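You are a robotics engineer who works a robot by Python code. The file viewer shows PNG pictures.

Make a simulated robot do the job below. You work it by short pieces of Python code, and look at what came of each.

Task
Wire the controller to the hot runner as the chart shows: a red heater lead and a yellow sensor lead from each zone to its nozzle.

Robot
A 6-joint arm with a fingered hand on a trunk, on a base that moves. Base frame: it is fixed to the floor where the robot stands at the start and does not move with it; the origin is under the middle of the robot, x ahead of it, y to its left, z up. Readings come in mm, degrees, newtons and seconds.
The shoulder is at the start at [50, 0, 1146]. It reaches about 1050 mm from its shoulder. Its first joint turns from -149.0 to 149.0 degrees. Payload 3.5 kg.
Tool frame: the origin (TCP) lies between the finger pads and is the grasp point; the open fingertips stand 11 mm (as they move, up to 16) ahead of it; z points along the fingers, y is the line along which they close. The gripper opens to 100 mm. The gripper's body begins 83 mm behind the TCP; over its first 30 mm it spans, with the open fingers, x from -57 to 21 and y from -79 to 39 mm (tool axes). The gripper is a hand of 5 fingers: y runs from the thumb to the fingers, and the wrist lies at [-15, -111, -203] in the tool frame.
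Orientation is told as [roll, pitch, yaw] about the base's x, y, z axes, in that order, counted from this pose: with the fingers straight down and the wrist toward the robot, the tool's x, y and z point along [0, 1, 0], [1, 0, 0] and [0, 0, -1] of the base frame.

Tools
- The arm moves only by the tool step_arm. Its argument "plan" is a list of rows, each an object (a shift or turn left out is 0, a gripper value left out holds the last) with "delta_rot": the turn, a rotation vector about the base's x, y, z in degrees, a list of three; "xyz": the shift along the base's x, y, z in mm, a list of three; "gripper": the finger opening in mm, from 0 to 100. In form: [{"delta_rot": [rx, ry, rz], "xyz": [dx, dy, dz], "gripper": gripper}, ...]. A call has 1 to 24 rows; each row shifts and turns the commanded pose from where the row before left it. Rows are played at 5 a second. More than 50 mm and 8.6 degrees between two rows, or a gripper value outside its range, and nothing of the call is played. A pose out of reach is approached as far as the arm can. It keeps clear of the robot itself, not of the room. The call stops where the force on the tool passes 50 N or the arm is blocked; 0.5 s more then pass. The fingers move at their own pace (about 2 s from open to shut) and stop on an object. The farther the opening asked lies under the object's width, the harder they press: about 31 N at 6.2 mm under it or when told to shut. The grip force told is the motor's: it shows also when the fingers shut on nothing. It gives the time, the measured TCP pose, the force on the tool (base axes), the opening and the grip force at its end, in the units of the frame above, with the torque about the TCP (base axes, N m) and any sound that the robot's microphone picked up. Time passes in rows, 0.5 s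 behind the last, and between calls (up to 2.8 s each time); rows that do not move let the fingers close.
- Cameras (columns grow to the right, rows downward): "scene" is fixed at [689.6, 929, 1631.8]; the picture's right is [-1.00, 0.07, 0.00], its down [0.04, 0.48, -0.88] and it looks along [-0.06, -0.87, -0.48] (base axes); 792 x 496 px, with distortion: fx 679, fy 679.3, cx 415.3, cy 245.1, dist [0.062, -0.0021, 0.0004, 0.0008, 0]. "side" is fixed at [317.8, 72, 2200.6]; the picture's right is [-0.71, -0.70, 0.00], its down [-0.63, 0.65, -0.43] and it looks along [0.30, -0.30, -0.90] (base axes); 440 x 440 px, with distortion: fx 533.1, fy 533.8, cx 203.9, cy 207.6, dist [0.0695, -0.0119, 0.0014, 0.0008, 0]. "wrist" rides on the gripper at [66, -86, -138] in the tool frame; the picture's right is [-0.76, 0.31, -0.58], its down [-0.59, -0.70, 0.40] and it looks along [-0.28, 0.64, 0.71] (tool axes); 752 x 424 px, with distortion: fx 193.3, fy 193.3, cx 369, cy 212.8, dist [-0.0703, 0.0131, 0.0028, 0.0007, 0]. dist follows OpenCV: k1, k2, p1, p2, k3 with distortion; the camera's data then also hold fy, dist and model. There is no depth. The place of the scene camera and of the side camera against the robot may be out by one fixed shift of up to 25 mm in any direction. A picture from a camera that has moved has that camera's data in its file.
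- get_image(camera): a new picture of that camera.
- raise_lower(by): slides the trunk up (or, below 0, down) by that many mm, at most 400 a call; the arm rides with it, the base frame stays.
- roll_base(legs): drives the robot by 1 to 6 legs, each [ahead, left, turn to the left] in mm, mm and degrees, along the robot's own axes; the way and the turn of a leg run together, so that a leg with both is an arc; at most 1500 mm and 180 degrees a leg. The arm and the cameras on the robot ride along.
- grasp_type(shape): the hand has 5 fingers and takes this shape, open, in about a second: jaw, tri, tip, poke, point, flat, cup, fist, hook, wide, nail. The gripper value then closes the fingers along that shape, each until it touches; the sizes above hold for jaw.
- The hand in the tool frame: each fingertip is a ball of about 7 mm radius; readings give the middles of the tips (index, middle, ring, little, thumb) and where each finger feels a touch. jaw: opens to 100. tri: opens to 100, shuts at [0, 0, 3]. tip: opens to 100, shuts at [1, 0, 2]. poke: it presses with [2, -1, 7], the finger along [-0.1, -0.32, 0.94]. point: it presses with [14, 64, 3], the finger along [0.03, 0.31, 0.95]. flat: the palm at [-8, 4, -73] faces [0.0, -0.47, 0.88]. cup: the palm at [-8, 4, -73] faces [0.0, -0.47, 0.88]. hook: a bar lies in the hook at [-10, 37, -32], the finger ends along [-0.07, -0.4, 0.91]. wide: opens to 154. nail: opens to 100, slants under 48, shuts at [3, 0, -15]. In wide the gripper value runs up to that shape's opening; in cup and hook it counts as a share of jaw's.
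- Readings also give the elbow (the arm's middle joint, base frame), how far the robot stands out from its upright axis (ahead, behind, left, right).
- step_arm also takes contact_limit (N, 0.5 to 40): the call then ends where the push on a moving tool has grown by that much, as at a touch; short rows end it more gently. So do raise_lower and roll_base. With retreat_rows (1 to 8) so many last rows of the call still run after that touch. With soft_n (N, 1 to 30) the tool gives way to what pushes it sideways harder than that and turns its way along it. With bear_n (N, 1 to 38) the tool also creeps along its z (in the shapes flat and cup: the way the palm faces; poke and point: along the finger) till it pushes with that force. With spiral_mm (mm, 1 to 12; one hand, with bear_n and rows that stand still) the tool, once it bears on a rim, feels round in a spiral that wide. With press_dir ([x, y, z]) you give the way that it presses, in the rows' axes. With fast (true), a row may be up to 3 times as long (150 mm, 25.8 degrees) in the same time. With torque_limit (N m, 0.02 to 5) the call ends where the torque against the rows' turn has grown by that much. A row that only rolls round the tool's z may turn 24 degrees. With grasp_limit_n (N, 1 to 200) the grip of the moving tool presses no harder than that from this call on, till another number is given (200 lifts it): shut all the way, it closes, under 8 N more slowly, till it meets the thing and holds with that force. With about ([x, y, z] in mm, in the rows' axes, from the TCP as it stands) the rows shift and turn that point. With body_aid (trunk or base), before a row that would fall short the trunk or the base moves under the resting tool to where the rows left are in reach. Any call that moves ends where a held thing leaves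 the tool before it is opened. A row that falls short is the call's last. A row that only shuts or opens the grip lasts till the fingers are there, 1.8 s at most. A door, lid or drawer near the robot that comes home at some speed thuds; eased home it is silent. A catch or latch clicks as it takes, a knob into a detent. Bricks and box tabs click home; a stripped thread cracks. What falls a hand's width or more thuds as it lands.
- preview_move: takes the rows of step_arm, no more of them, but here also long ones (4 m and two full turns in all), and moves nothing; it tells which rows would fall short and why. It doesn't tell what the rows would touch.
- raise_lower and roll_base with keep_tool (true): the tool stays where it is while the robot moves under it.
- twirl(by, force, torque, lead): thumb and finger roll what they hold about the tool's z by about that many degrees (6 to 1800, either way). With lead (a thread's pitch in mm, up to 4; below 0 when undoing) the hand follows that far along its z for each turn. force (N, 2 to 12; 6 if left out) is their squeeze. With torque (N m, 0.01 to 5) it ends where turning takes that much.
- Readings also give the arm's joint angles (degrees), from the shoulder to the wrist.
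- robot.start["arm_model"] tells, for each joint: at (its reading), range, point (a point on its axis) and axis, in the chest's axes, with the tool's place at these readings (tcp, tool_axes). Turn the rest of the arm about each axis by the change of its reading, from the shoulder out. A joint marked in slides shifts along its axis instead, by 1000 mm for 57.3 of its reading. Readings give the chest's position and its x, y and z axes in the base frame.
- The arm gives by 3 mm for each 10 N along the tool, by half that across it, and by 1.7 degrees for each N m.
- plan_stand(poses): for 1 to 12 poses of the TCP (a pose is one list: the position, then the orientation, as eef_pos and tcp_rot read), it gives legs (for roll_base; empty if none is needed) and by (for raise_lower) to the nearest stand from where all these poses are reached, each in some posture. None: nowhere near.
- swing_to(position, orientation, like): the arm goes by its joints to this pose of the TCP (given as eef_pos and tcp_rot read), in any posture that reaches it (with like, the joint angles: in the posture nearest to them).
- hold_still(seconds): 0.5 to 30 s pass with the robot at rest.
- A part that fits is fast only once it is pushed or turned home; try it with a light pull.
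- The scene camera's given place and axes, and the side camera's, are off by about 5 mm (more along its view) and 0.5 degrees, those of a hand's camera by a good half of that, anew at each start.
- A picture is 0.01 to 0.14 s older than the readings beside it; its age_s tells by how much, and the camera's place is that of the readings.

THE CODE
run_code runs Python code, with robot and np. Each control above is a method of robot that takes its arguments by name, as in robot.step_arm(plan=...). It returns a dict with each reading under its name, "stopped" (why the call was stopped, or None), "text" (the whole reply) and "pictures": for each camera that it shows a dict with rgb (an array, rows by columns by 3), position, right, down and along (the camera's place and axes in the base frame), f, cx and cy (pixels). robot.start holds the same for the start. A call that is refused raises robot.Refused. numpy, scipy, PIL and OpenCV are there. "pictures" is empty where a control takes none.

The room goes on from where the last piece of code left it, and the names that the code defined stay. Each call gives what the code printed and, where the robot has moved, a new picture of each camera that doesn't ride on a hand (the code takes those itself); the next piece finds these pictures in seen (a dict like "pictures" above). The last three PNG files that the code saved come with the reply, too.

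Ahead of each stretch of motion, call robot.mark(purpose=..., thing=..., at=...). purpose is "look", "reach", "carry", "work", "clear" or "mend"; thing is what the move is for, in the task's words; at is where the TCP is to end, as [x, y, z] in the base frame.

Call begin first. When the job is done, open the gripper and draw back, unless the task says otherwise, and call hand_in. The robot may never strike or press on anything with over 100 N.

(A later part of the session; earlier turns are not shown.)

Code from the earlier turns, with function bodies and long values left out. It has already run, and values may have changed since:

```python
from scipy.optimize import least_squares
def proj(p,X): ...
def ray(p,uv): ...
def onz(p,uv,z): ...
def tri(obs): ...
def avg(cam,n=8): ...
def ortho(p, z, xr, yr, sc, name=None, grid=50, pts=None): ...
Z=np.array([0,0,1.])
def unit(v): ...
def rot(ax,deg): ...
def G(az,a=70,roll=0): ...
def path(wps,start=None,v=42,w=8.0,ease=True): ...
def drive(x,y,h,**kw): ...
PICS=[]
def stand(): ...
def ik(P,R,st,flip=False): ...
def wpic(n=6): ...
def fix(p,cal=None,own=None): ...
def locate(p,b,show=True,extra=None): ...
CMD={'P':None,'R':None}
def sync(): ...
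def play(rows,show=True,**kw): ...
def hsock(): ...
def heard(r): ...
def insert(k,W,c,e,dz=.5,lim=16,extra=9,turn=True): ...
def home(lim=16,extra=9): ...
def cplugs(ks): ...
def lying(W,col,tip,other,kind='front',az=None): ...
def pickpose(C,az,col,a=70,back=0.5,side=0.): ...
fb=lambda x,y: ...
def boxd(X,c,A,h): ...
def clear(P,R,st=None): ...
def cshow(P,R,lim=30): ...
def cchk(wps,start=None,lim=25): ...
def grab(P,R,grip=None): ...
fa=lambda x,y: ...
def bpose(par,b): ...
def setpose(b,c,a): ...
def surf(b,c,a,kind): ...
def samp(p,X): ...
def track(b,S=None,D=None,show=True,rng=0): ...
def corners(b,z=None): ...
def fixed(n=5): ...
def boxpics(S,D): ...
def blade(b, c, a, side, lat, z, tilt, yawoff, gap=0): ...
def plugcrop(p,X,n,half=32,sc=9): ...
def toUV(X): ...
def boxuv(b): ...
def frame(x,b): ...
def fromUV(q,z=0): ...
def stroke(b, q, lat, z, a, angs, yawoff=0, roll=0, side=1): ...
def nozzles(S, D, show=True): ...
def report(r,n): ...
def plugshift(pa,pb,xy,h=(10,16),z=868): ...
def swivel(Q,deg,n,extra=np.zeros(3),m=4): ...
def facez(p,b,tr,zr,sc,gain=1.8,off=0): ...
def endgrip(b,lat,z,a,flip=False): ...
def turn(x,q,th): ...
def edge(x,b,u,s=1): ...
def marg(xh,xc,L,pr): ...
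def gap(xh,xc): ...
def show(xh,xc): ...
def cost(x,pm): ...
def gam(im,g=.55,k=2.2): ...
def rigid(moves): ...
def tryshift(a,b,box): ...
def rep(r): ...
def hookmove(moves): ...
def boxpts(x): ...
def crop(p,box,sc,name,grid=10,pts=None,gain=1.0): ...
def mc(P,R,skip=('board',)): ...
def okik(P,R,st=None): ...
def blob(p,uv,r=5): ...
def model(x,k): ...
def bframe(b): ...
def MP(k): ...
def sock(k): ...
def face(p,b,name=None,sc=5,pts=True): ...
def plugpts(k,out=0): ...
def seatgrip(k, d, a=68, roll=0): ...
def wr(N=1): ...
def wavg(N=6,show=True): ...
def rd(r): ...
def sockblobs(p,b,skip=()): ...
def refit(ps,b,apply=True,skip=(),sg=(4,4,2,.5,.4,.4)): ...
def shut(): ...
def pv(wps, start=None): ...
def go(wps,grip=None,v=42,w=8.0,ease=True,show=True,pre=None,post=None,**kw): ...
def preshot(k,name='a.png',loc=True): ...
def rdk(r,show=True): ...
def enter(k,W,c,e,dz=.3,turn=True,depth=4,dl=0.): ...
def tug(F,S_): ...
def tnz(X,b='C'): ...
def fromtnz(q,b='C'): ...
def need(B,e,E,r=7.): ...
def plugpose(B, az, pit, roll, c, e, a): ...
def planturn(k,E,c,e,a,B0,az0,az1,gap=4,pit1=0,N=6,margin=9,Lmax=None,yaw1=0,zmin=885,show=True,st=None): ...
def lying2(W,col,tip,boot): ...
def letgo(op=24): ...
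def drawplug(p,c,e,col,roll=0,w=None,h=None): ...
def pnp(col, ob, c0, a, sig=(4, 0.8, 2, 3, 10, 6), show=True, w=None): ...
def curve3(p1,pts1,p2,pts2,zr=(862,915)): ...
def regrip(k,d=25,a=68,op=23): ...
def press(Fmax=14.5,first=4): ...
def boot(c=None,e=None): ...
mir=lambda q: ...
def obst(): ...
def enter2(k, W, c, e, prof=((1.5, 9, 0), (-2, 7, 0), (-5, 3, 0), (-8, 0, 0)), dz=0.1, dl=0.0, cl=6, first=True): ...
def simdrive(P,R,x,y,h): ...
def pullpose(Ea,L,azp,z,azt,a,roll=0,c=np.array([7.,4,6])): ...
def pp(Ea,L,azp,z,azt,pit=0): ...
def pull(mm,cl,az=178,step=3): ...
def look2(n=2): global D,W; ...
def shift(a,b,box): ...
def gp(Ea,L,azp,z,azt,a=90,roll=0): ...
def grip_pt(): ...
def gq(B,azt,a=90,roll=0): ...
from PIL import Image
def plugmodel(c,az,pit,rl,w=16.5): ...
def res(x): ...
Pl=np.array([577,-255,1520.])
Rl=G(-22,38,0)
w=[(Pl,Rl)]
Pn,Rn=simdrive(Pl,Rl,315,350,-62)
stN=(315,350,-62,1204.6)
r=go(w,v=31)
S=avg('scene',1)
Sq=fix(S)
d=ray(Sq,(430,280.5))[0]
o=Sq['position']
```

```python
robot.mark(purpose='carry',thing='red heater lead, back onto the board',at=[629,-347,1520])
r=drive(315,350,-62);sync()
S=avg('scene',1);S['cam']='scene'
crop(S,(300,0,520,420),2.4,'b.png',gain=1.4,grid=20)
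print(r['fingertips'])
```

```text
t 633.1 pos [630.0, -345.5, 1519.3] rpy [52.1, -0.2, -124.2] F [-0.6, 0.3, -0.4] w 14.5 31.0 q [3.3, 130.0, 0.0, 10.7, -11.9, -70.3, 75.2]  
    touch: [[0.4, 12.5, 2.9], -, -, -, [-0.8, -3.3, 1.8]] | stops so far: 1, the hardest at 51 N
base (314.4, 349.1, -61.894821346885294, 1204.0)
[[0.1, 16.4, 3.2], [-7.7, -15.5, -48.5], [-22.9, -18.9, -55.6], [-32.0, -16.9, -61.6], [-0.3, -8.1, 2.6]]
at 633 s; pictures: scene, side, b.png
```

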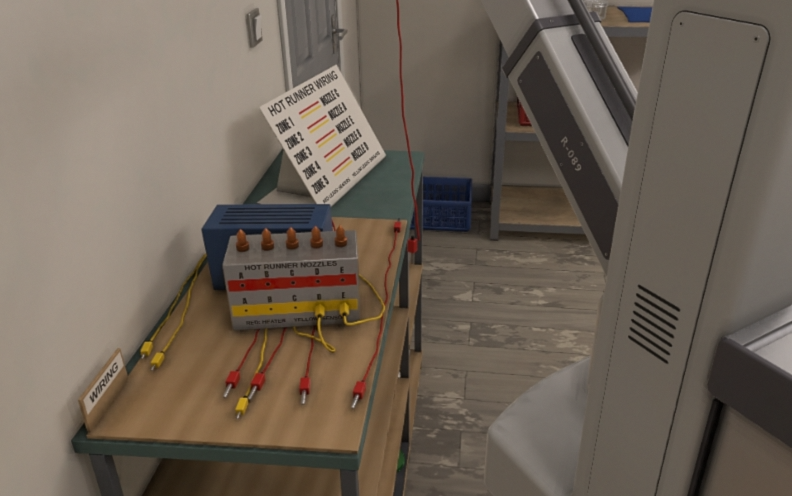

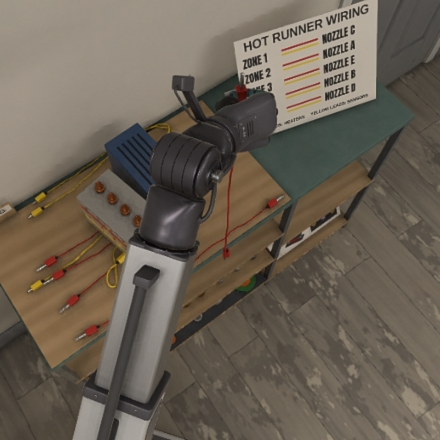

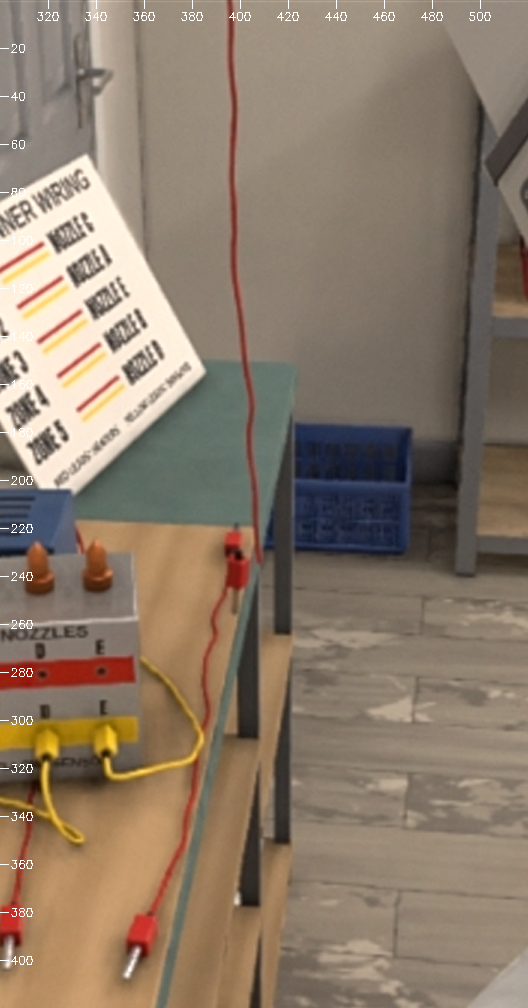

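```python
w=[(np.array([722,-516,1503.]),G(-33,36)),(np.array([724,-514,1480.]),G(-33,37)),(np.array([722,-462,1430.]),G(-35,42)),(np.array([716,-420,1385.]),G(-38,46))]
cchk(w);print(pv(w))
rows1,_,_=path(w[:1],(CMD['P'],CMD['R']),v=26)
rows2,_,_=path(w[1:],w[0],v=17)
print(len(rows1),len(rows2))
robot.mark(purpose='carry',thing='red heater lead: lay it on the board beside the boxes',at=[770,-20,880])
r=play(rows1+rows2)
S,D=fixed(2)
crop(S,(300,100,460,420),3,'b.png',gain=1.4,grid=20)
crop(D,(130,120,330,340),4.5,'a.png',gain=1.3,grid=20)
```

```text
rows 13 BAD min [ -3.1 116.6 664.9 -23.6 -70.3  75.2] max [  3.1 130.  808.9 -11.8 -58.9  83.8]
clearance {}
(True, 'every row is in reach')
9 11
t 641.5 pos [715.3, -420.7, 1385.2] rpy [44.0, 0.3, -127.9] F [-0.7, 0.0, -0.1] w 14.4 31.2 q [-2.8, 116.6, 0.0, 13.2, -23.0, -66.5, 83.6]  
    touch: [[1.1, 11.9, 2.5], -, -, -, [-0.2, -4.3, 2.5]] | joints allow a turn about the tool's z of: [50.0, -170.0] | stops so far: 1, the hardest at 51 N
at 642 s; pictures: scene, side, b.png, a.png
```

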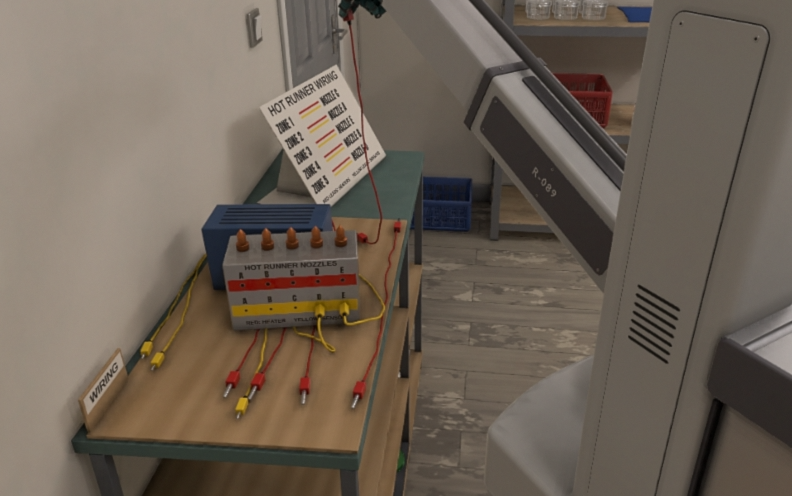

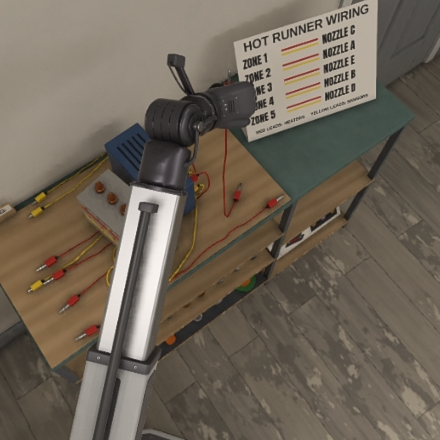

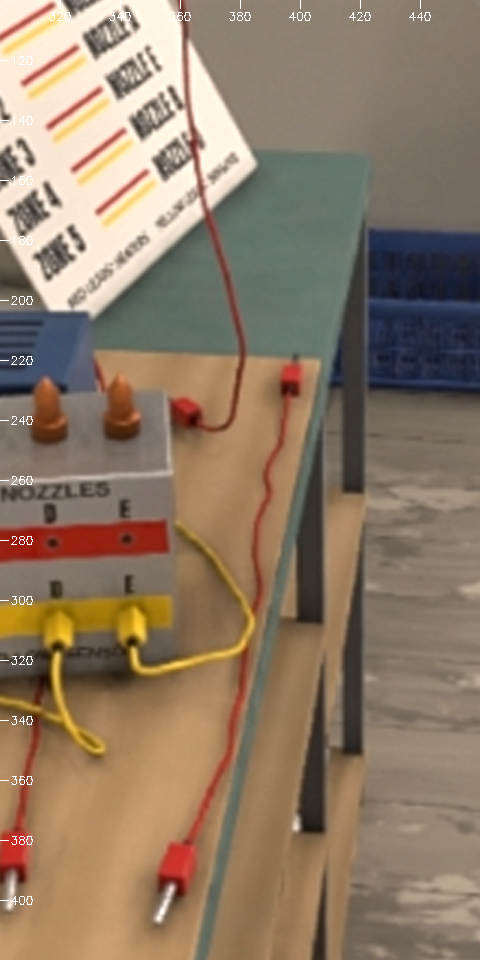

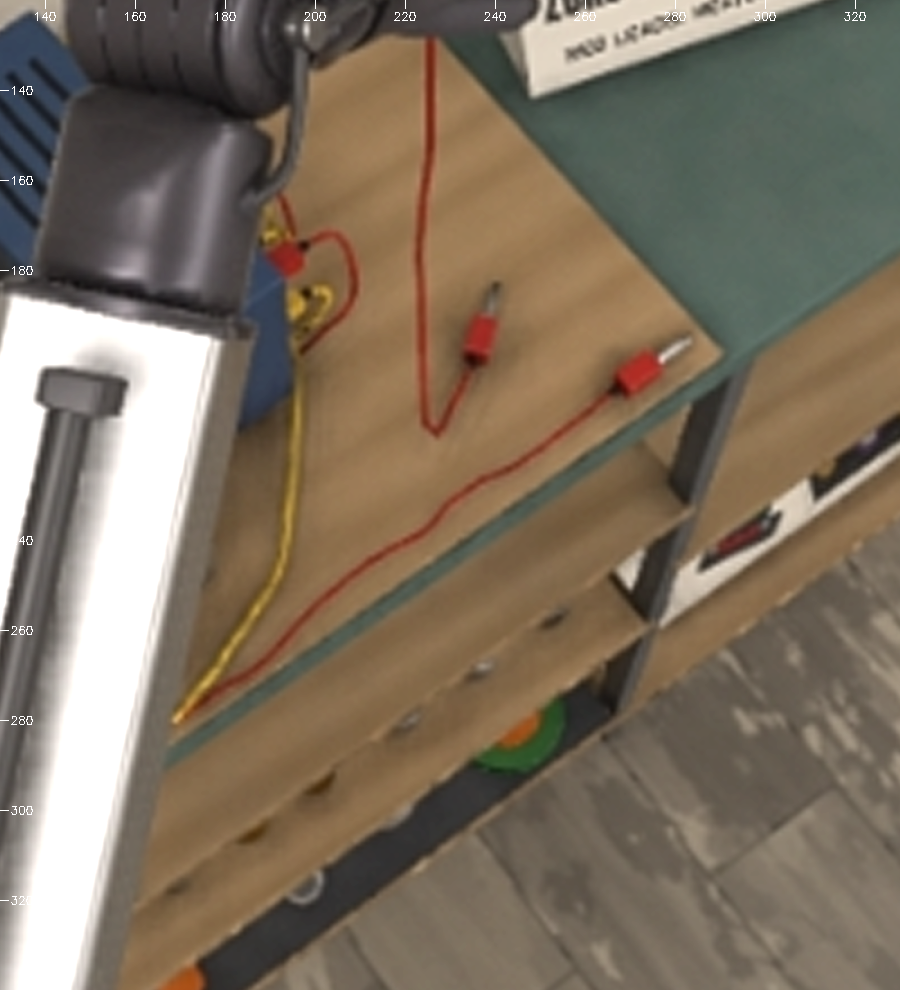

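```python
Dq=fix(D);Sq=fix(S)
print('far plug',onz(Dq,[(240,183),(235,200)],868),onz(Dq,[(226.5,216)],863))
W0=[p for p in PICS if abs(p['P'][2]-1084.5)<1][-1];W0q=fix(W0)
print('Y4 loop end',tri([(W0q,(289,394)),(Sq,(334,350))]))
print('Y4 loop on',tri([(W0q,(268,397)),(Sq,(326,345))]))
print('Y5 U',tri([(W0q,(301,367)),(Sq,(348,324))]))
print('R5 HR plug',onz(Sq,[(354.5,407),(362,381)],868),onz(Sq,[(370,362),(377,340)],862))
print('R3 HR plug',onz(Sq,[(304,403),(305,377)],868),onz(Sq,[(310,350),(314,328)],862))
print('Y5 on D',onz(Dq,[(196,200),(194,240),(187,256)],865))
print([ (k,sock(k)[0].round()) for k in ('H_Y0','H_Y1','H_Y2','H_Y3','H_Y4','H_R4')])
```

```text
far plug [[ 728.3 -516.1  868. ]
 [ 701.8 -467.3  868. ]] [[ 686.6 -417.1  863. ]]
Y4 loop end (array([759.5, -64.5, 868.6]), [2.2741309433355905, 2.2741309433355292])
Y4 loop on (array([777.9, -67. , 881.8]), [7.665314208678892, 7.665314208678918])
Y5 U (array([731.2, -87.1, 907.2]), [0.4509655326853939, 0.45096553268546424])
R5 HR plug [[719.   85.  868. ]
 [707.   23.3 868. ]] [[693.2 -33.1 862. ]
 [679.7 -95.6 862. ]]
R3 HR plug [[800.6  69.7 868. ]
 [803.8   5.9 868. ]] [[ 801.3  -74.9  862. ]
 [ 798.3 -141.3  862. ]]
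Y5 on D [[ 780.2 -392.4  865. ]
 [ 699.6 -303.8  865. ]
 [ 680.6 -258.7  865. ]]
[('H_Y0', array([ 921., -144.,  908.])), ('H_Y1', array([ 876., -146.,  908.])), ('H_Y2', array([ 831., -148.,  908.])), ('H_Y3', array([ 786., -150.,  908.])), ('H_Y4', array([ 740., -152.,  908.])), ('H_R4', array([ 740., -152.,  963.]))]
at 642 s; pictures: none, as the robot has not moved
```

```python
w=[(np.array([708,-262,1224.]),G(-48,60)),(np.array([712,-150,1116.]),G(-52,73)),(np.array([724,-58,1006.]),G(-47,85)),(np.array([738,2,930.]),G(-32,92)),(np.array([758,4,890.]),G(-14,95))]
ok=cchk(w);print(pv(w))
if ok:
    r=go(w,v=34,w=6)
    S,D=fixed(2);W=wpic(3)
    crop(S,(280,190,440,430),4,'b.png',gain=1.4,grid=20)
    crop(W,(230,100,500,380),3.5,'a.png',gain=1.3,grid=20)
```

```text
rows 19 ok min [-38.9  77.3 501.6 -40.  -96.1  83.8] max [ -3.1 116.6 708.6 -23.4 -66.6 105.6]
clearance {}
(True, 'every row is in reach')
t 646.6 pos [758.5, 4.0, 890.6] rpy [-5.0, -0.2, -103.8] F [-0.6, -0.5, -0.2] w 14.4 31.1 q [-38.6, 77.4, 0.0, 1.2, -38.3, -78.3, 87.2]  
    touch: [[0.8, 10.7, 2.9], -, -, -, [1.0, -5.0, 2.5]] | joints allow a turn about the tool's z of: [70.0, -10.0] | stops so far: 1, the hardest at 51 N
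at 647 s; pictures: scene, side, b.png, a.png
```

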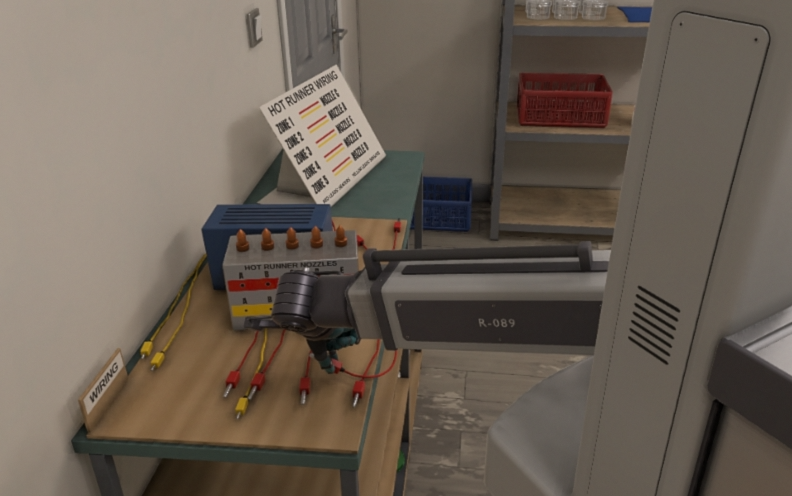

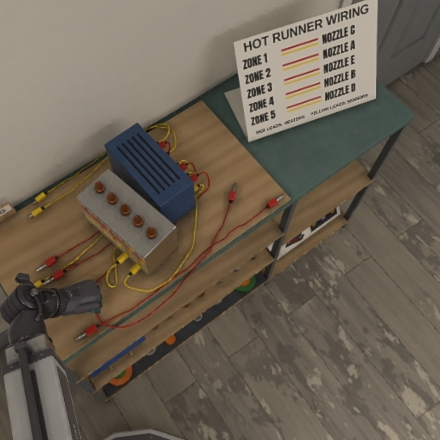

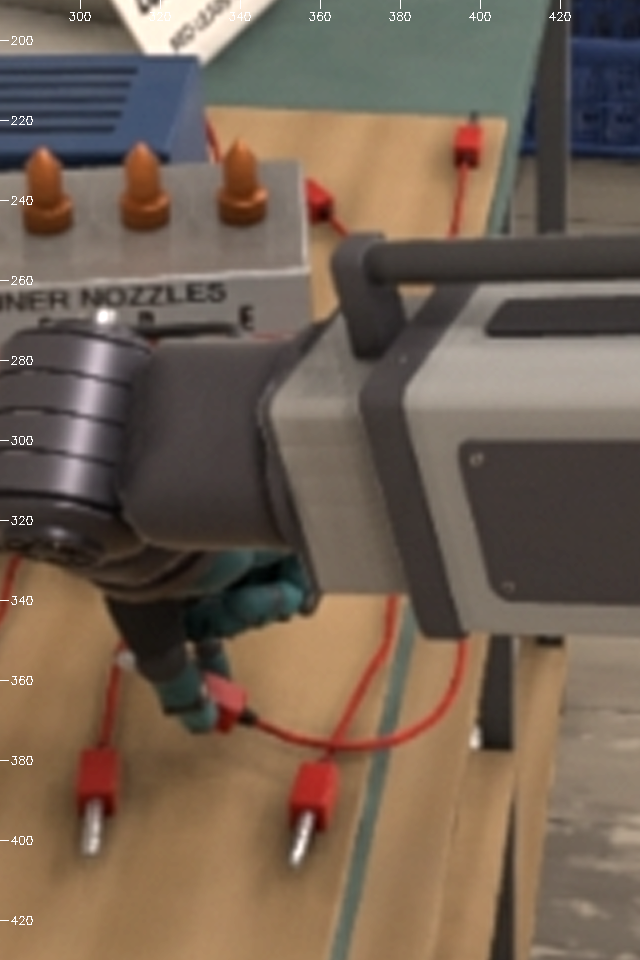

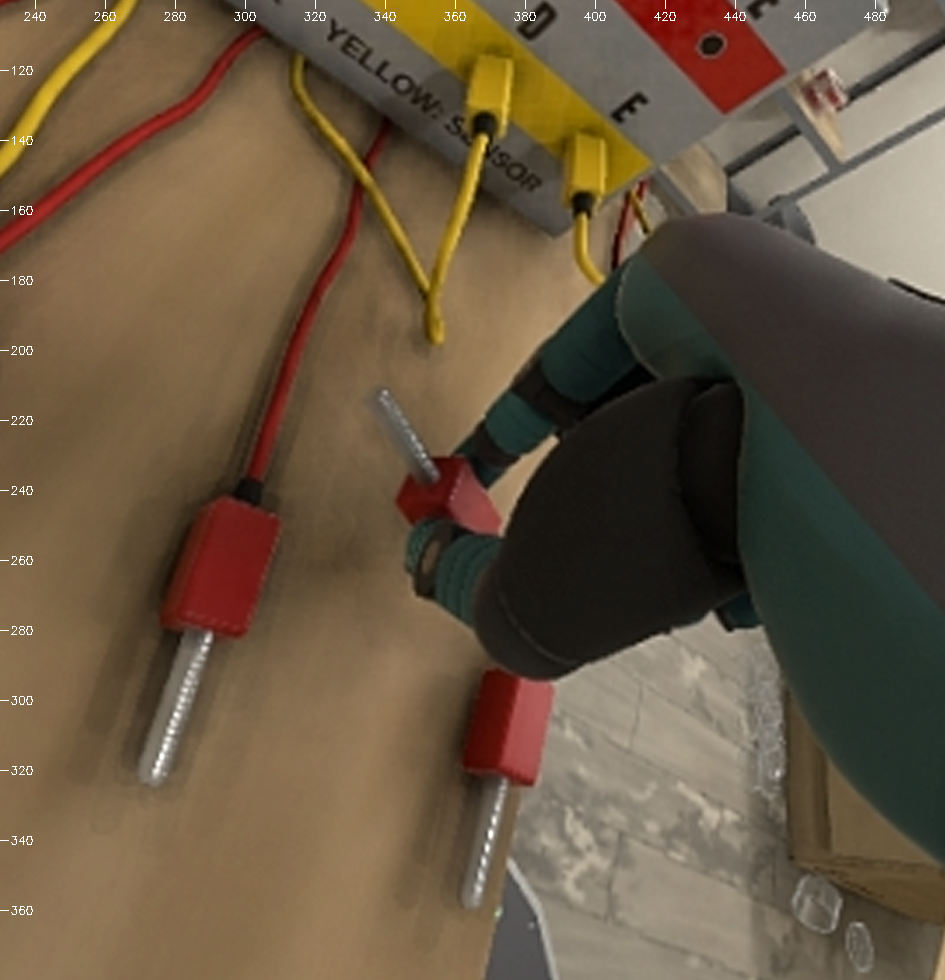

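```python
S,D=fixed(4);W=wpic(4)
Image.fromarray(np.clip(W['rgb']*1.3,0,255).astype('uint8')).resize((1504,848),Image.LANCZOS).save('a.png')
crop(D,(0,150,260,380),4.5,'b.png',gain=1.3,grid=20)
```

```text
(p, z, xr, yr, sc, name=None, grid=50, pts=None)
at 647 s; pictures: a.png, b.png
```

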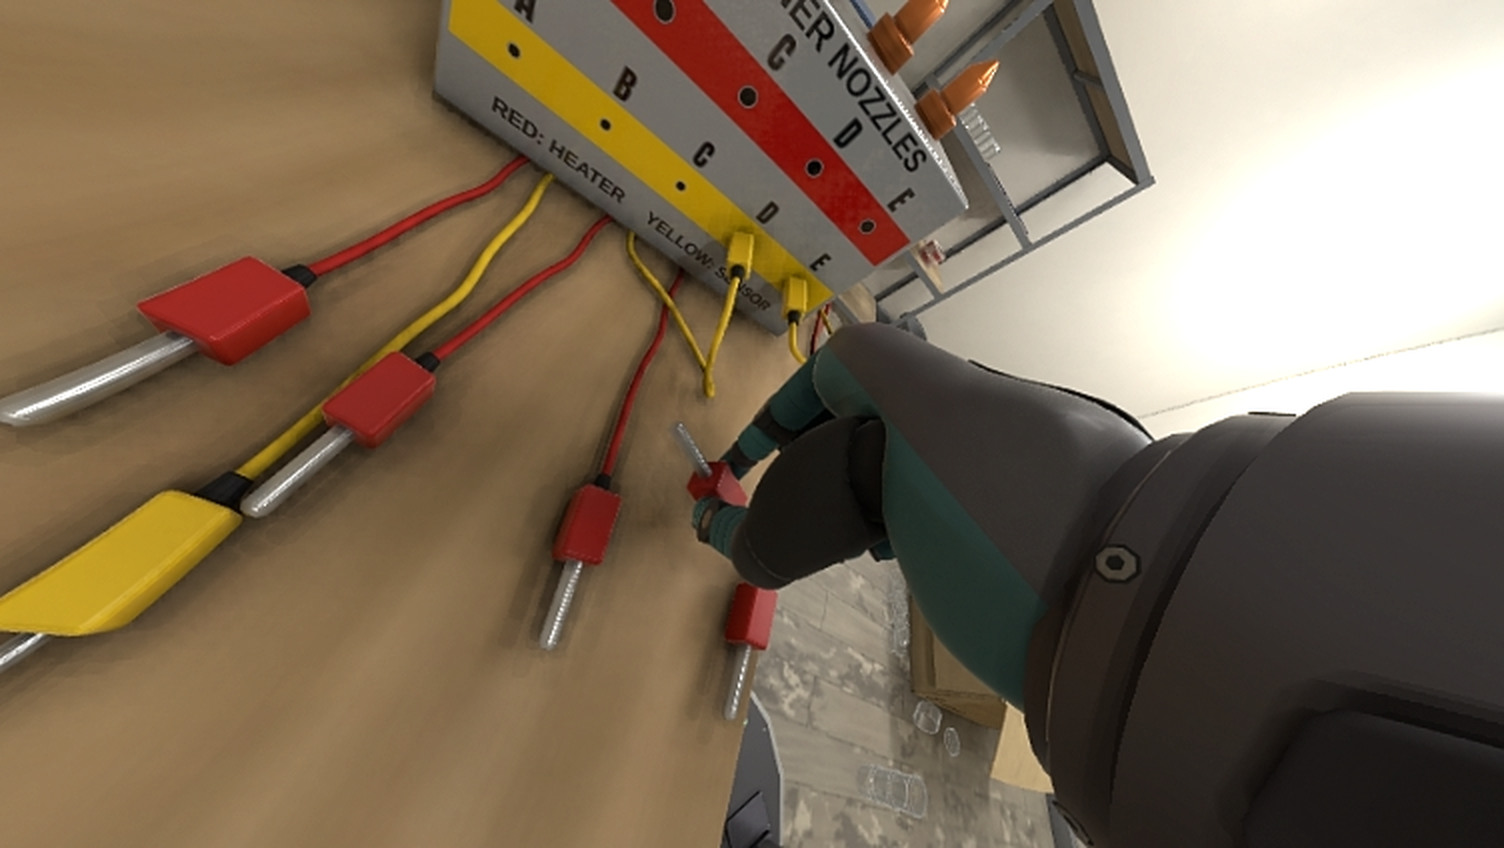

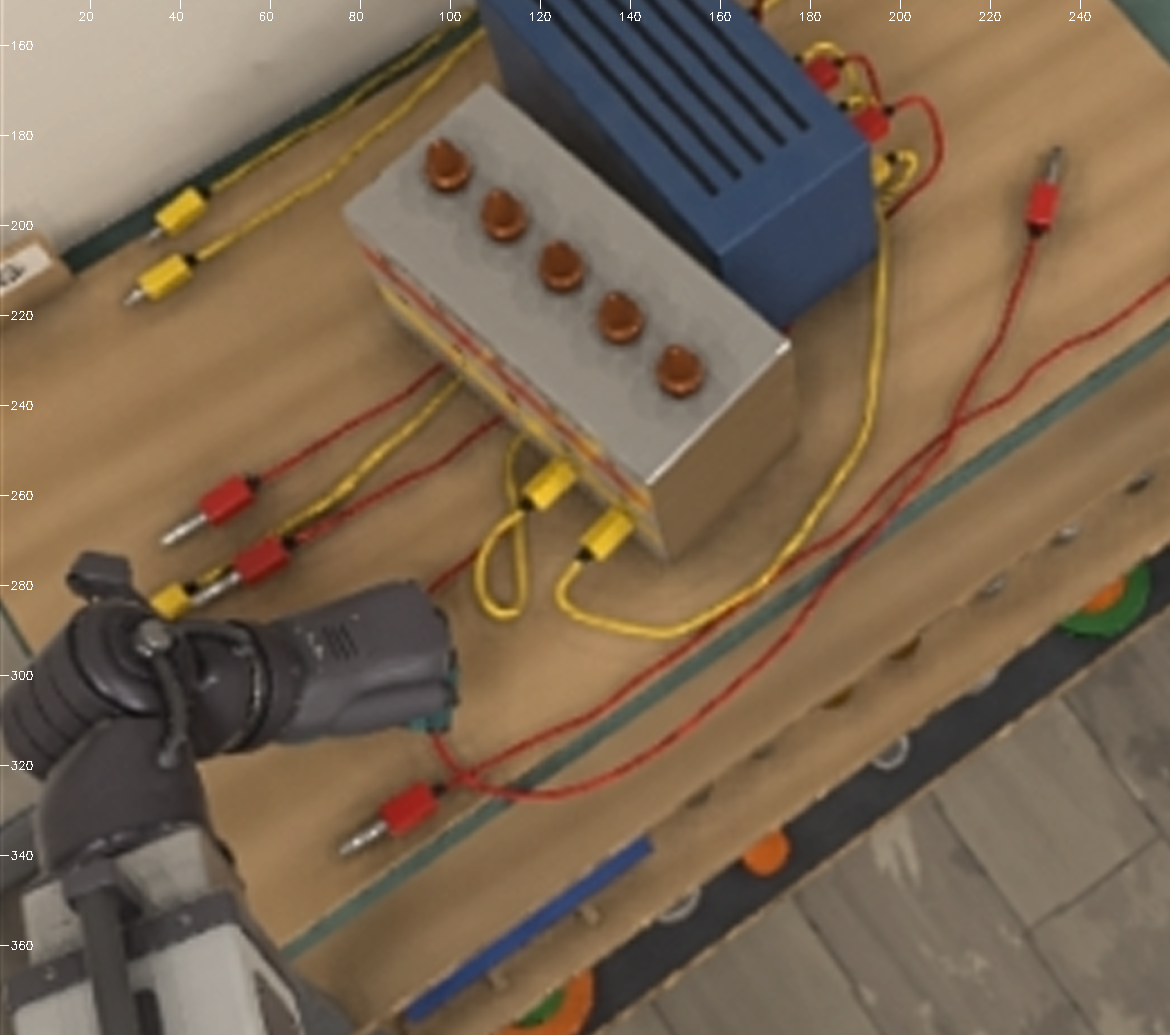

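```python
Wq=fix(W)
def h2(p): return (p[0]/2,p[1]/2)
print('R3 tip,boot',onz(Wq,[h2((548,648)),h2((605,477))],868))
print('R2 tip,boot',onz(Wq,[h2((248,512)),h2((438,356))],868),'lead',onz(Wq,[h2((500,305)),h2((560,266)),h2((607,222))],862))
print('R1 tip,boot',onz(Wq,[h2((2,412)),h2((315,270))],868),'lead',onz(Wq,[h2((430,212)),h2((522,162))],862))
print('Y3 boot',onz(Wq,[h2((245,475))],866),'lead',onz(Wq,[h2((400,343)),h2((455,297)),h2((548,178))],862))
print('R3 lead',onz(Wq,[h2((630,400)),h2((660,335)),h2((680,275))],862),'Y4 exit',onz(Wq,[h2((632,235))],862))
locate(W,'H')
ortho(Wq,862,(690,960),(-170,110),3.5,'a.png',grid=20);
```

```text
R3 tip,boot [[804.1  71.3 868. ]
 [804.    6.1 868. ]]
R2 tip,boot [[893.4  53.6 868. ]
 [878.8 -12.1 868. ]] lead [[ 872.6  -50.8  862. ]
 [ 861.   -91.   862. ]
 [ 853.2 -143.3  862. ]]
R1 tip,boot [[935.   43.8 868. ]
 [923.1 -21.6 868. ]] lead [[ 915.5  -76.3  862. ]
 [ 904.8 -142.3  862. ]]
Y3 boot [[899.8  44.8 866. ]] lead [[ 892.2  -13.4  862. ]
 [ 887.7  -43.2  862. ]
 [ 890.7 -144.3  862. ]]
R3 lead [[ 803.   -38.6  862. ]
 [ 799.3  -87.7  862. ]
 [ 800.  -143.7  862. ]] Y4 exit [[ 837.4 -147.5  862. ]]
own [-2.01, -0.95, -0.66, 0.09, 0.07, 0.36] corr 0.91
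at 647 s; pictures: a.png
```

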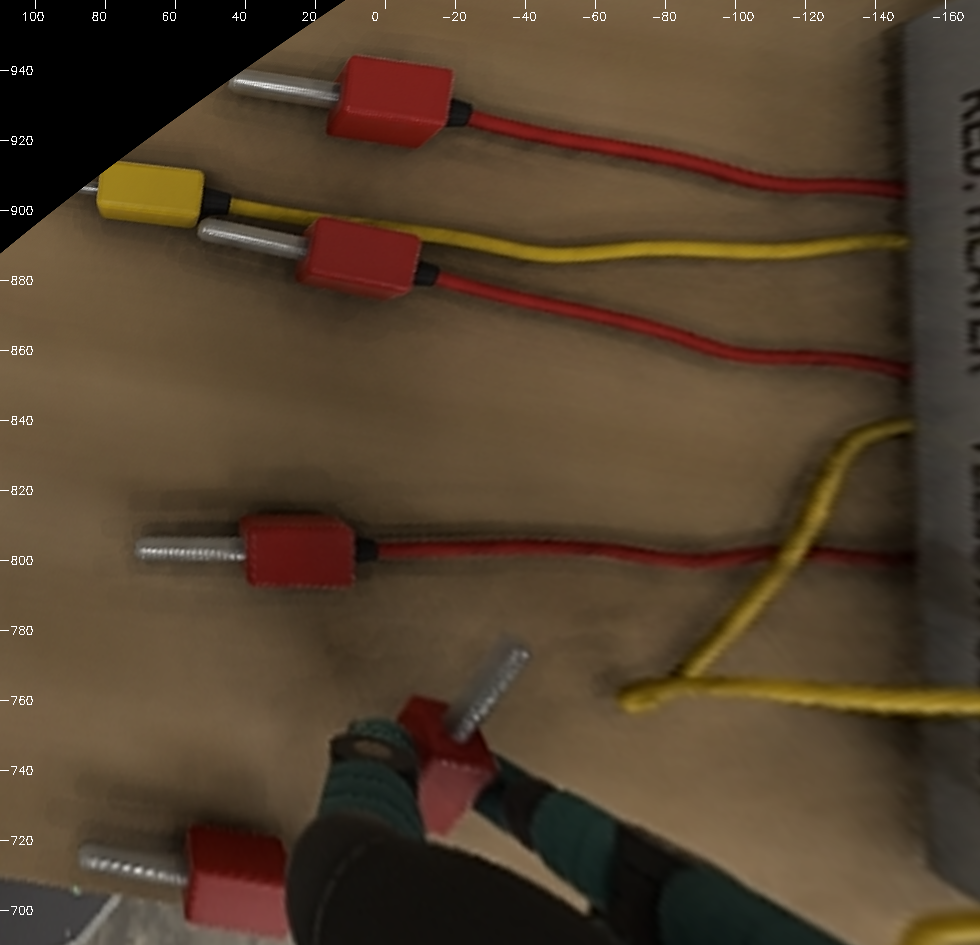

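```python
w=[(np.array([780,-4,912.]),G(-4,96)),(np.array([822,-22,906.]),G(14,97)),(np.array([828,-24,878.5]),G(18,98))]
ok=cchk(w);print(pv(w))
robot.mark(purpose='carry',thing='red heater lead: set its plug down on the board',at=w[-1][0].tolist())
if ok:
    r=go(w,v=20,w=6)
    S,D=fixed(2);W=wpic(3)
    crop(D,(0,150,260,380),4,'b.png',gain=1.3,grid=20)
    crop(W,(230,100,500,380),3.5,'a.png',gain=1.3,grid=20)
```

```text
rows 6 ok min [-38.8  76.8 502.4 -38.3 -78.5  58.4] max [-37.   80.1 531.9 -36.3 -60.   87.4]
clearance {'board': (23, 'thumb', 6)}
(True, 'every row is in reach')
t 648.7 pos [827.7, -23.4, 878.8] rpy [-8.0, -0.2, -72.3] F [-0.7, 0.5, 0.2] w 14.4 31.0 q [-36.9, 76.7, 0.0, 2.9, -36.9, -59.9, 58.9]  
    touch: [[0.8, 11.0, 2.4], -, -, -, [0.7, -5.4, 2.1]] | joints allow a turn about the tool's z of: [100.0, -180.0] | stops so far: 1, the hardest at 51 N
at 649 s; pictures: scene, side, b.png, a.png
```

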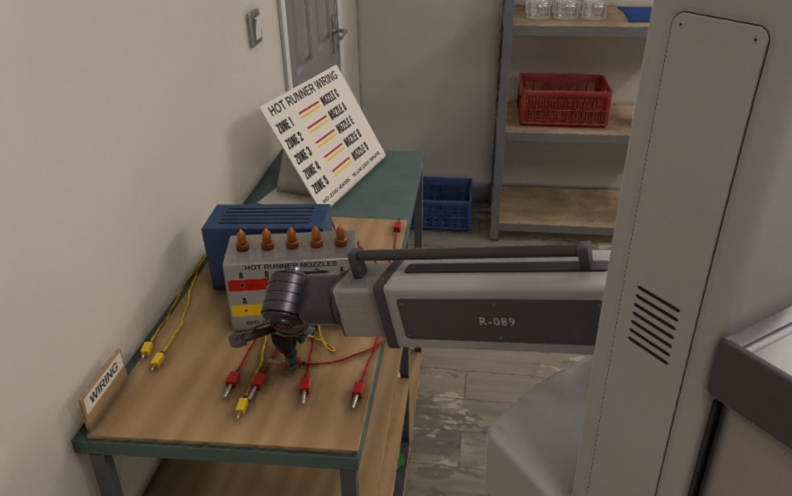

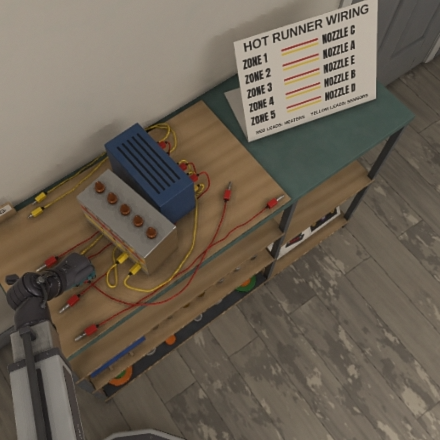

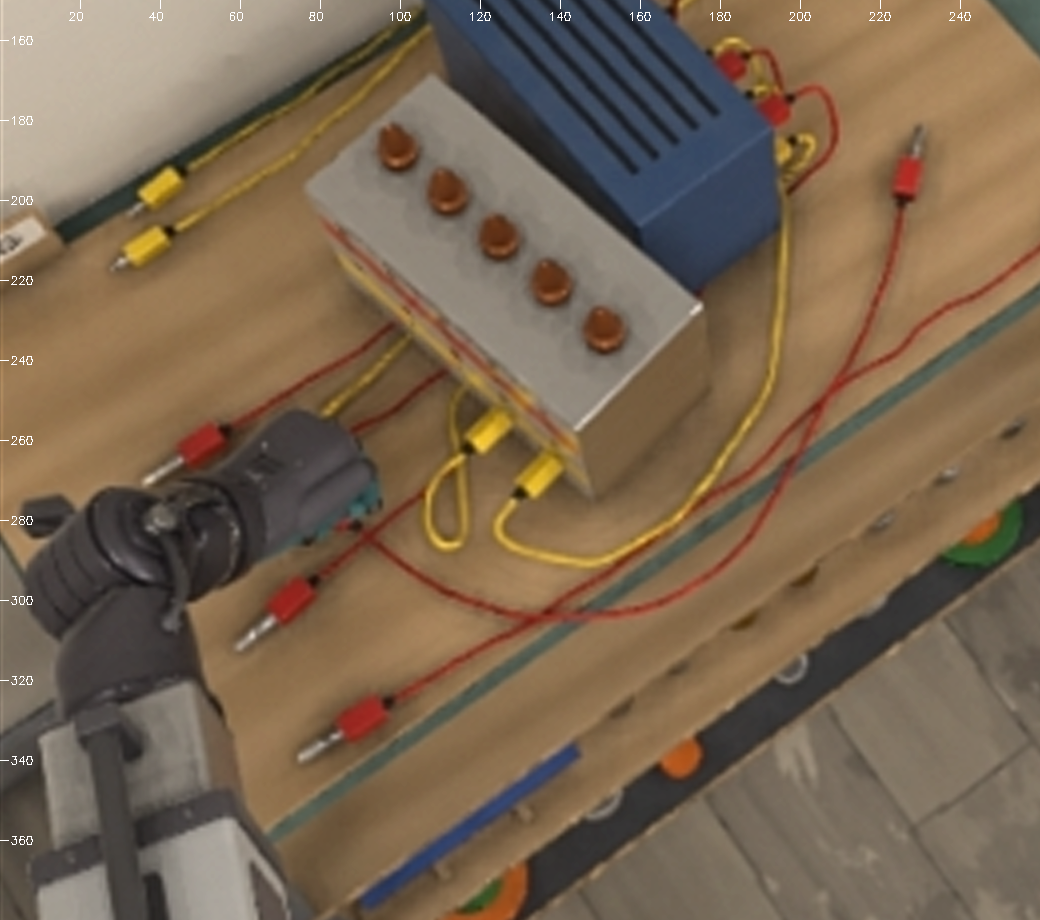

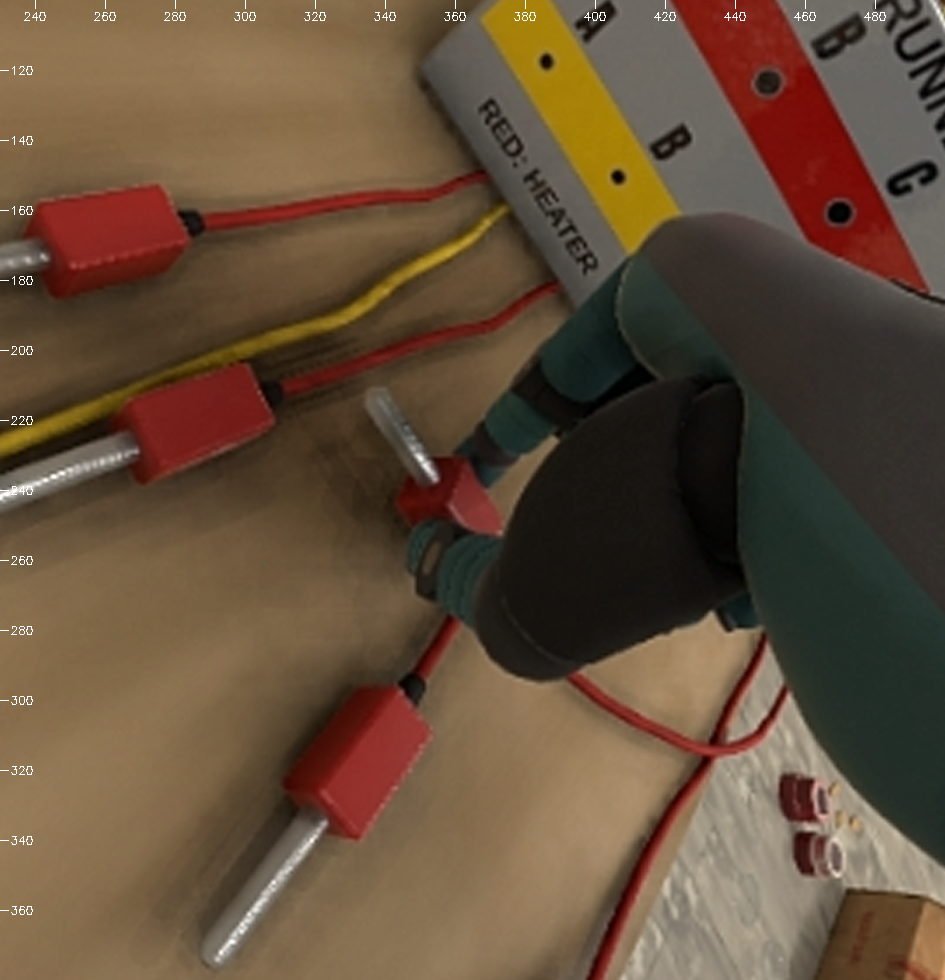

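```python
Wa=[p for p in PICS if abs(p['P'][2]-890.6)<1][-1];Wb=W
refit([Wa,Wb],'H',skip=('H_Y3','H_Y4'))
q=fix(Wa)
pp=np.vstack([proj(q,np.array(plugpts('H_Y3',4))),proj(q,np.array(plugpts('H_Y4',4)))])
crop(Wa,(345,100,425,185),12,'a.png',pts=pp,gain=1.6)
```

```text
[['H_R2', 'H_R3', 'H_R4', 'H_Y0', 'H_Y1', 'H_Y2'], ['H_R0', 'H_R1', 'H_R2', 'H_Y0', 'H_Y1']] d [-0.0, 1.15, -0.35, 0.35, -0.16, -0.03] res [-0.1  0.1  0.   0.1 -0.3 -0.1 -0.1  0.   0.2 -0.   0.2  0.1  0.6 -0.1 -0.3  0.2  0.4  0.3 -0.2  0.1 -0.2 -0.3 -0.1 -0.   0.1  0.1  0.2 -0. ] | centre [ 833.2 -200.8] az 92.2 moved 11.3
at 649 s; pictures: a.png
```

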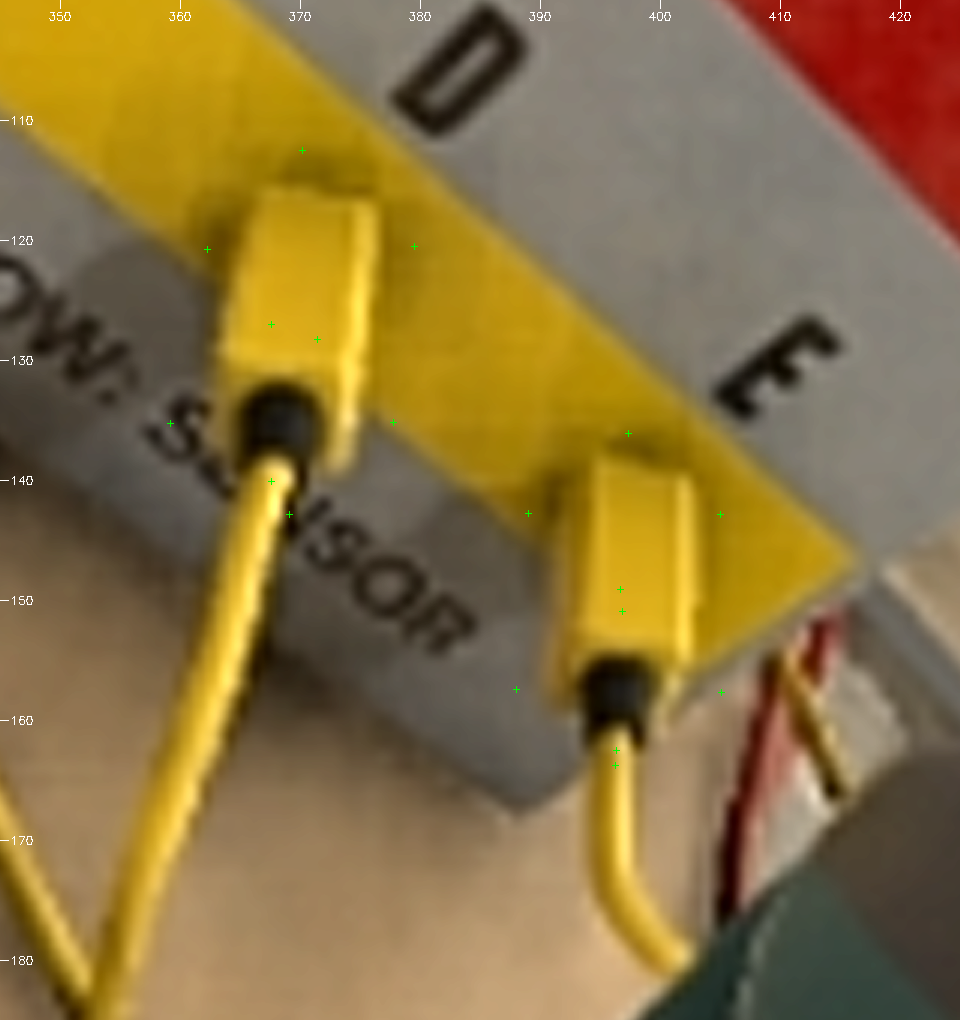

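```python
def seated(k,out,rl,w=12.2):
    X,n=sock(k);y=np.cross(-n,Z);y=unit(y);up=np.cross(y,-n);M=rot(-n,rl);y,up=M@y,M@up
    return np.array([X+n*(d+out)+y*w/2*j+up*w/2*l for d in (0,28) for j in (1,-1) for l in (1,-1)]+[X+n*(36.5+out)])
for k,ob in (('H_Y3',{2:(367,115.6),0:(376,116.7),6:(363.3,129.3),4:(374.7,130.5),5:(374.2,139.2),8:(368,139)}),('H_Y4',{2:(394.6,138),0:(402.8,139.6),6:(393,154.8),4:(402.6,155.5),7:(391,159.3),8:(396.3,161.5)})):
    best=None
    for r0 in (-50,-20,20,50):
        so_=least_squares(lambda x:np.concatenate([proj(q,seated(k,*x))[i]-np.array(p) for i,p in ob.items()]),[3,r0,12])
        if best is None or so_.cost<best.cost: best=so_
    print(k,best.x,best.fun);globals()['f'+k]=best.x
crop(Wa,(345,100,425,185),12,'a.png',pts=np.vstack([proj(q,seated('H_Y3',*fH_Y3)),proj(q,seated('H_Y4',*fH_Y4))]),gain=1.6)
for rl in (0,-20,-35,20,35):
    for k in ('H_Y4','H_Y3'):
        P_,R_=seatgrip(k,22,68,rl);print(k,rl,ik(P_,R_,stand()).round(),{kk:(round(v[0]),v[1]) for kk,v in clear(P_,R_).items() if v[0]<20})
```

```text
H_Y3 [  2.7 -37.1  11.5] [-0.7 -0.6  0.1 -0.6  0.2  0.1 -0.6  0.1 -0.9  0.1 -0.3  0.3]
H_Y4 [  3.7 -30.1  10.8] [-0.4  0.4 -0.5  0.6  0.5 -1.6 -0.4 -0.4  0.1  0.4  0.1  0.8]
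H_Y4 0 [ -29.   80.  622.  -37. -100.  152.] {'H': (17, 'thumb'), 'H_Y4': (8, 'thumb'), 'H_Y3': (2, 'thumb')}
H_Y3 0 [ -31.   80.  658.  -36. -102.  153.] {'H': (17, 'thumb'), 'H_Y4': (8, 'pip'), 'H_Y3': (8, 'thumb')}
H_Y4 -20 [ -31.   76.  678.  -49. -113.  146.] {'H': (6, 'cam'), 'H_Y4': (11, 'thumb'), 'H_Y3': (-4, 'thumb')}
H_Y3 -20 [ -33.   77.  715.  -48. -115.  147.] {'H': (6, 'cam'), 'H_Y3': (11, 'thumb')}
H_Y4 -35 [ -33.   73.  714.  -59. -122.  140.] {'H': (-5, 'cam'), 'H_Y4': (11, 'curl'), 'H_Y3': (-6, 'thumb')}
H_Y3 -35 [ -35.   74.  752.  -59. -124.  140.] {'H': (-4, 'cam'), 'H_Y3': (11, 'curl')}
H_Y4 20 [-24.  81. 563. -26. -85. 154.] {'H': (17, 'thumb'), 'H_Y4': (8, 'thumb'), 'H_Y3': (13, 'thumb')}
H_Y3 20 [-27.  82. 598. -25. -87. 156.] {'H': (17, 'thumb'), 'H_Y4': (-5, 'pip'), 'H_Y3': (8, 'thumb')}
H_Y4 35 [-20.  81. 521. -16. -72. 153.] {'H': (17, 'thumb'), 'H_Y4': (9, 'thumb')}
H_Y3 35 [-24.  82. 554. -16. -74. 156.] {'H': (17, 'thumb'), 'H_Y4': (-8, 'pip'), 'H_Y3': (9, 'thumb')}
at 649 s; pictures: a.png
```

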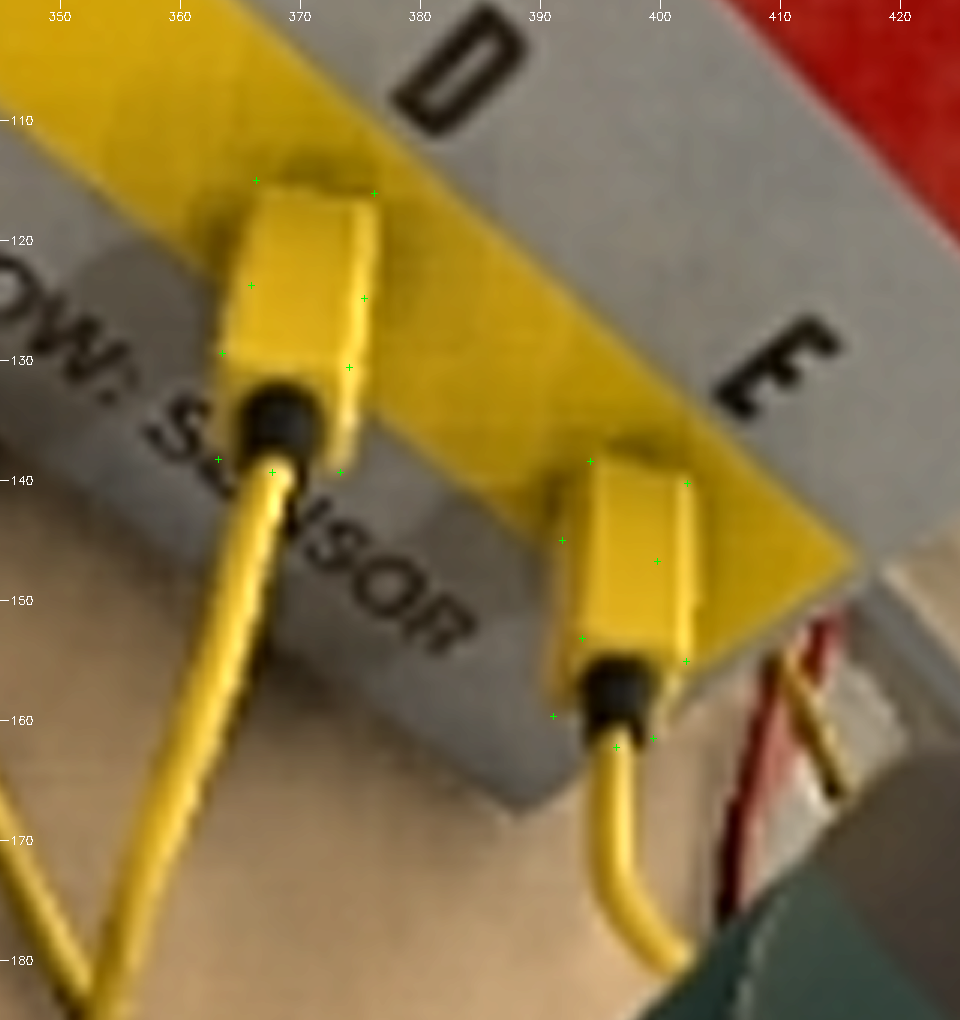

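```python
Pg,Rg=seatgrip('H_Y3',22,68,-10);X,n=sock('H_Y3')
Ph=Pg-Rg[:,2]*24
w=[(np.array([826,-25,912.]),G(14,95)),(np.array([808,-62,955.]),G(-35,82,-3)),(Ph+n*12+Z*14,G(-78,70,-9)),(Ph,Rg)]
ok=cchk(w);print(pv(w))
if ok:
    robot.mark(purpose='clear',thing='red heater lead, laid on the board',at=w[0][0].tolist())
    play([{'gripper':26}],show=False)
    robot.mark(purpose='reach',thing='yellow sensor plug of zone 1, loose in D',at=Pg.tolist())
    r=go(w,v=30)
    S,D=fixed(2);W=wpic(5);locate(W,'H');q=fix(W)
    crop(D,(0,150,260,380),4,'b.png',gain=1.3,grid=20)
    crop(W,(290,180,410,300),8,'a.png',gain=1.6,pts=np.vstack([proj(q,seated('H_Y3',*fH_Y3))]))
    Image.fromarray(np.clip(W['rgb']*1.3,0,255).astype('uint8')).resize((1504,848),Image.LANCZOS).save('c.png')
    print(r['fingertips'])
```

```text
rows 15 ok min [ -37.4   76.8  523.1  -44.4 -111.    58.6] max [-33.1  84.3 682.4 -35.5 -60.1 150. ]
clearance {'board': (23, 'thumb', 0), 'H_Y3': (23, 'thumb', 15)}
(True, 'every row is in reach')
t 654.5 pos [787.5, -116.3, 932.0] rpy [22.3, -10.0, -177.9] F [-1.0, -1.0, 0.1] w 30.3 0.0 q [-32.9, 80.6, 0.0, 11.6, -42.4, -110.7, 150.1]  
    joints allow a turn about the tool's z of: [20.0, -310.0] | stops so far: 1, the hardest at 51 N
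own [-0.04, -0.13, 0.25, 0.47, -0.19, -0.14] corr 0.93
[[-0.2, 19.6, 3.2], [-8.4, -12.5, -32.5], [-22.7, -17.6, -41.3], [-32.4, -16.1, -49.3], [-1.0, -20.8, 3.4]]
at 655 s; pictures: scene, side, b.png, a.png, c.png
```

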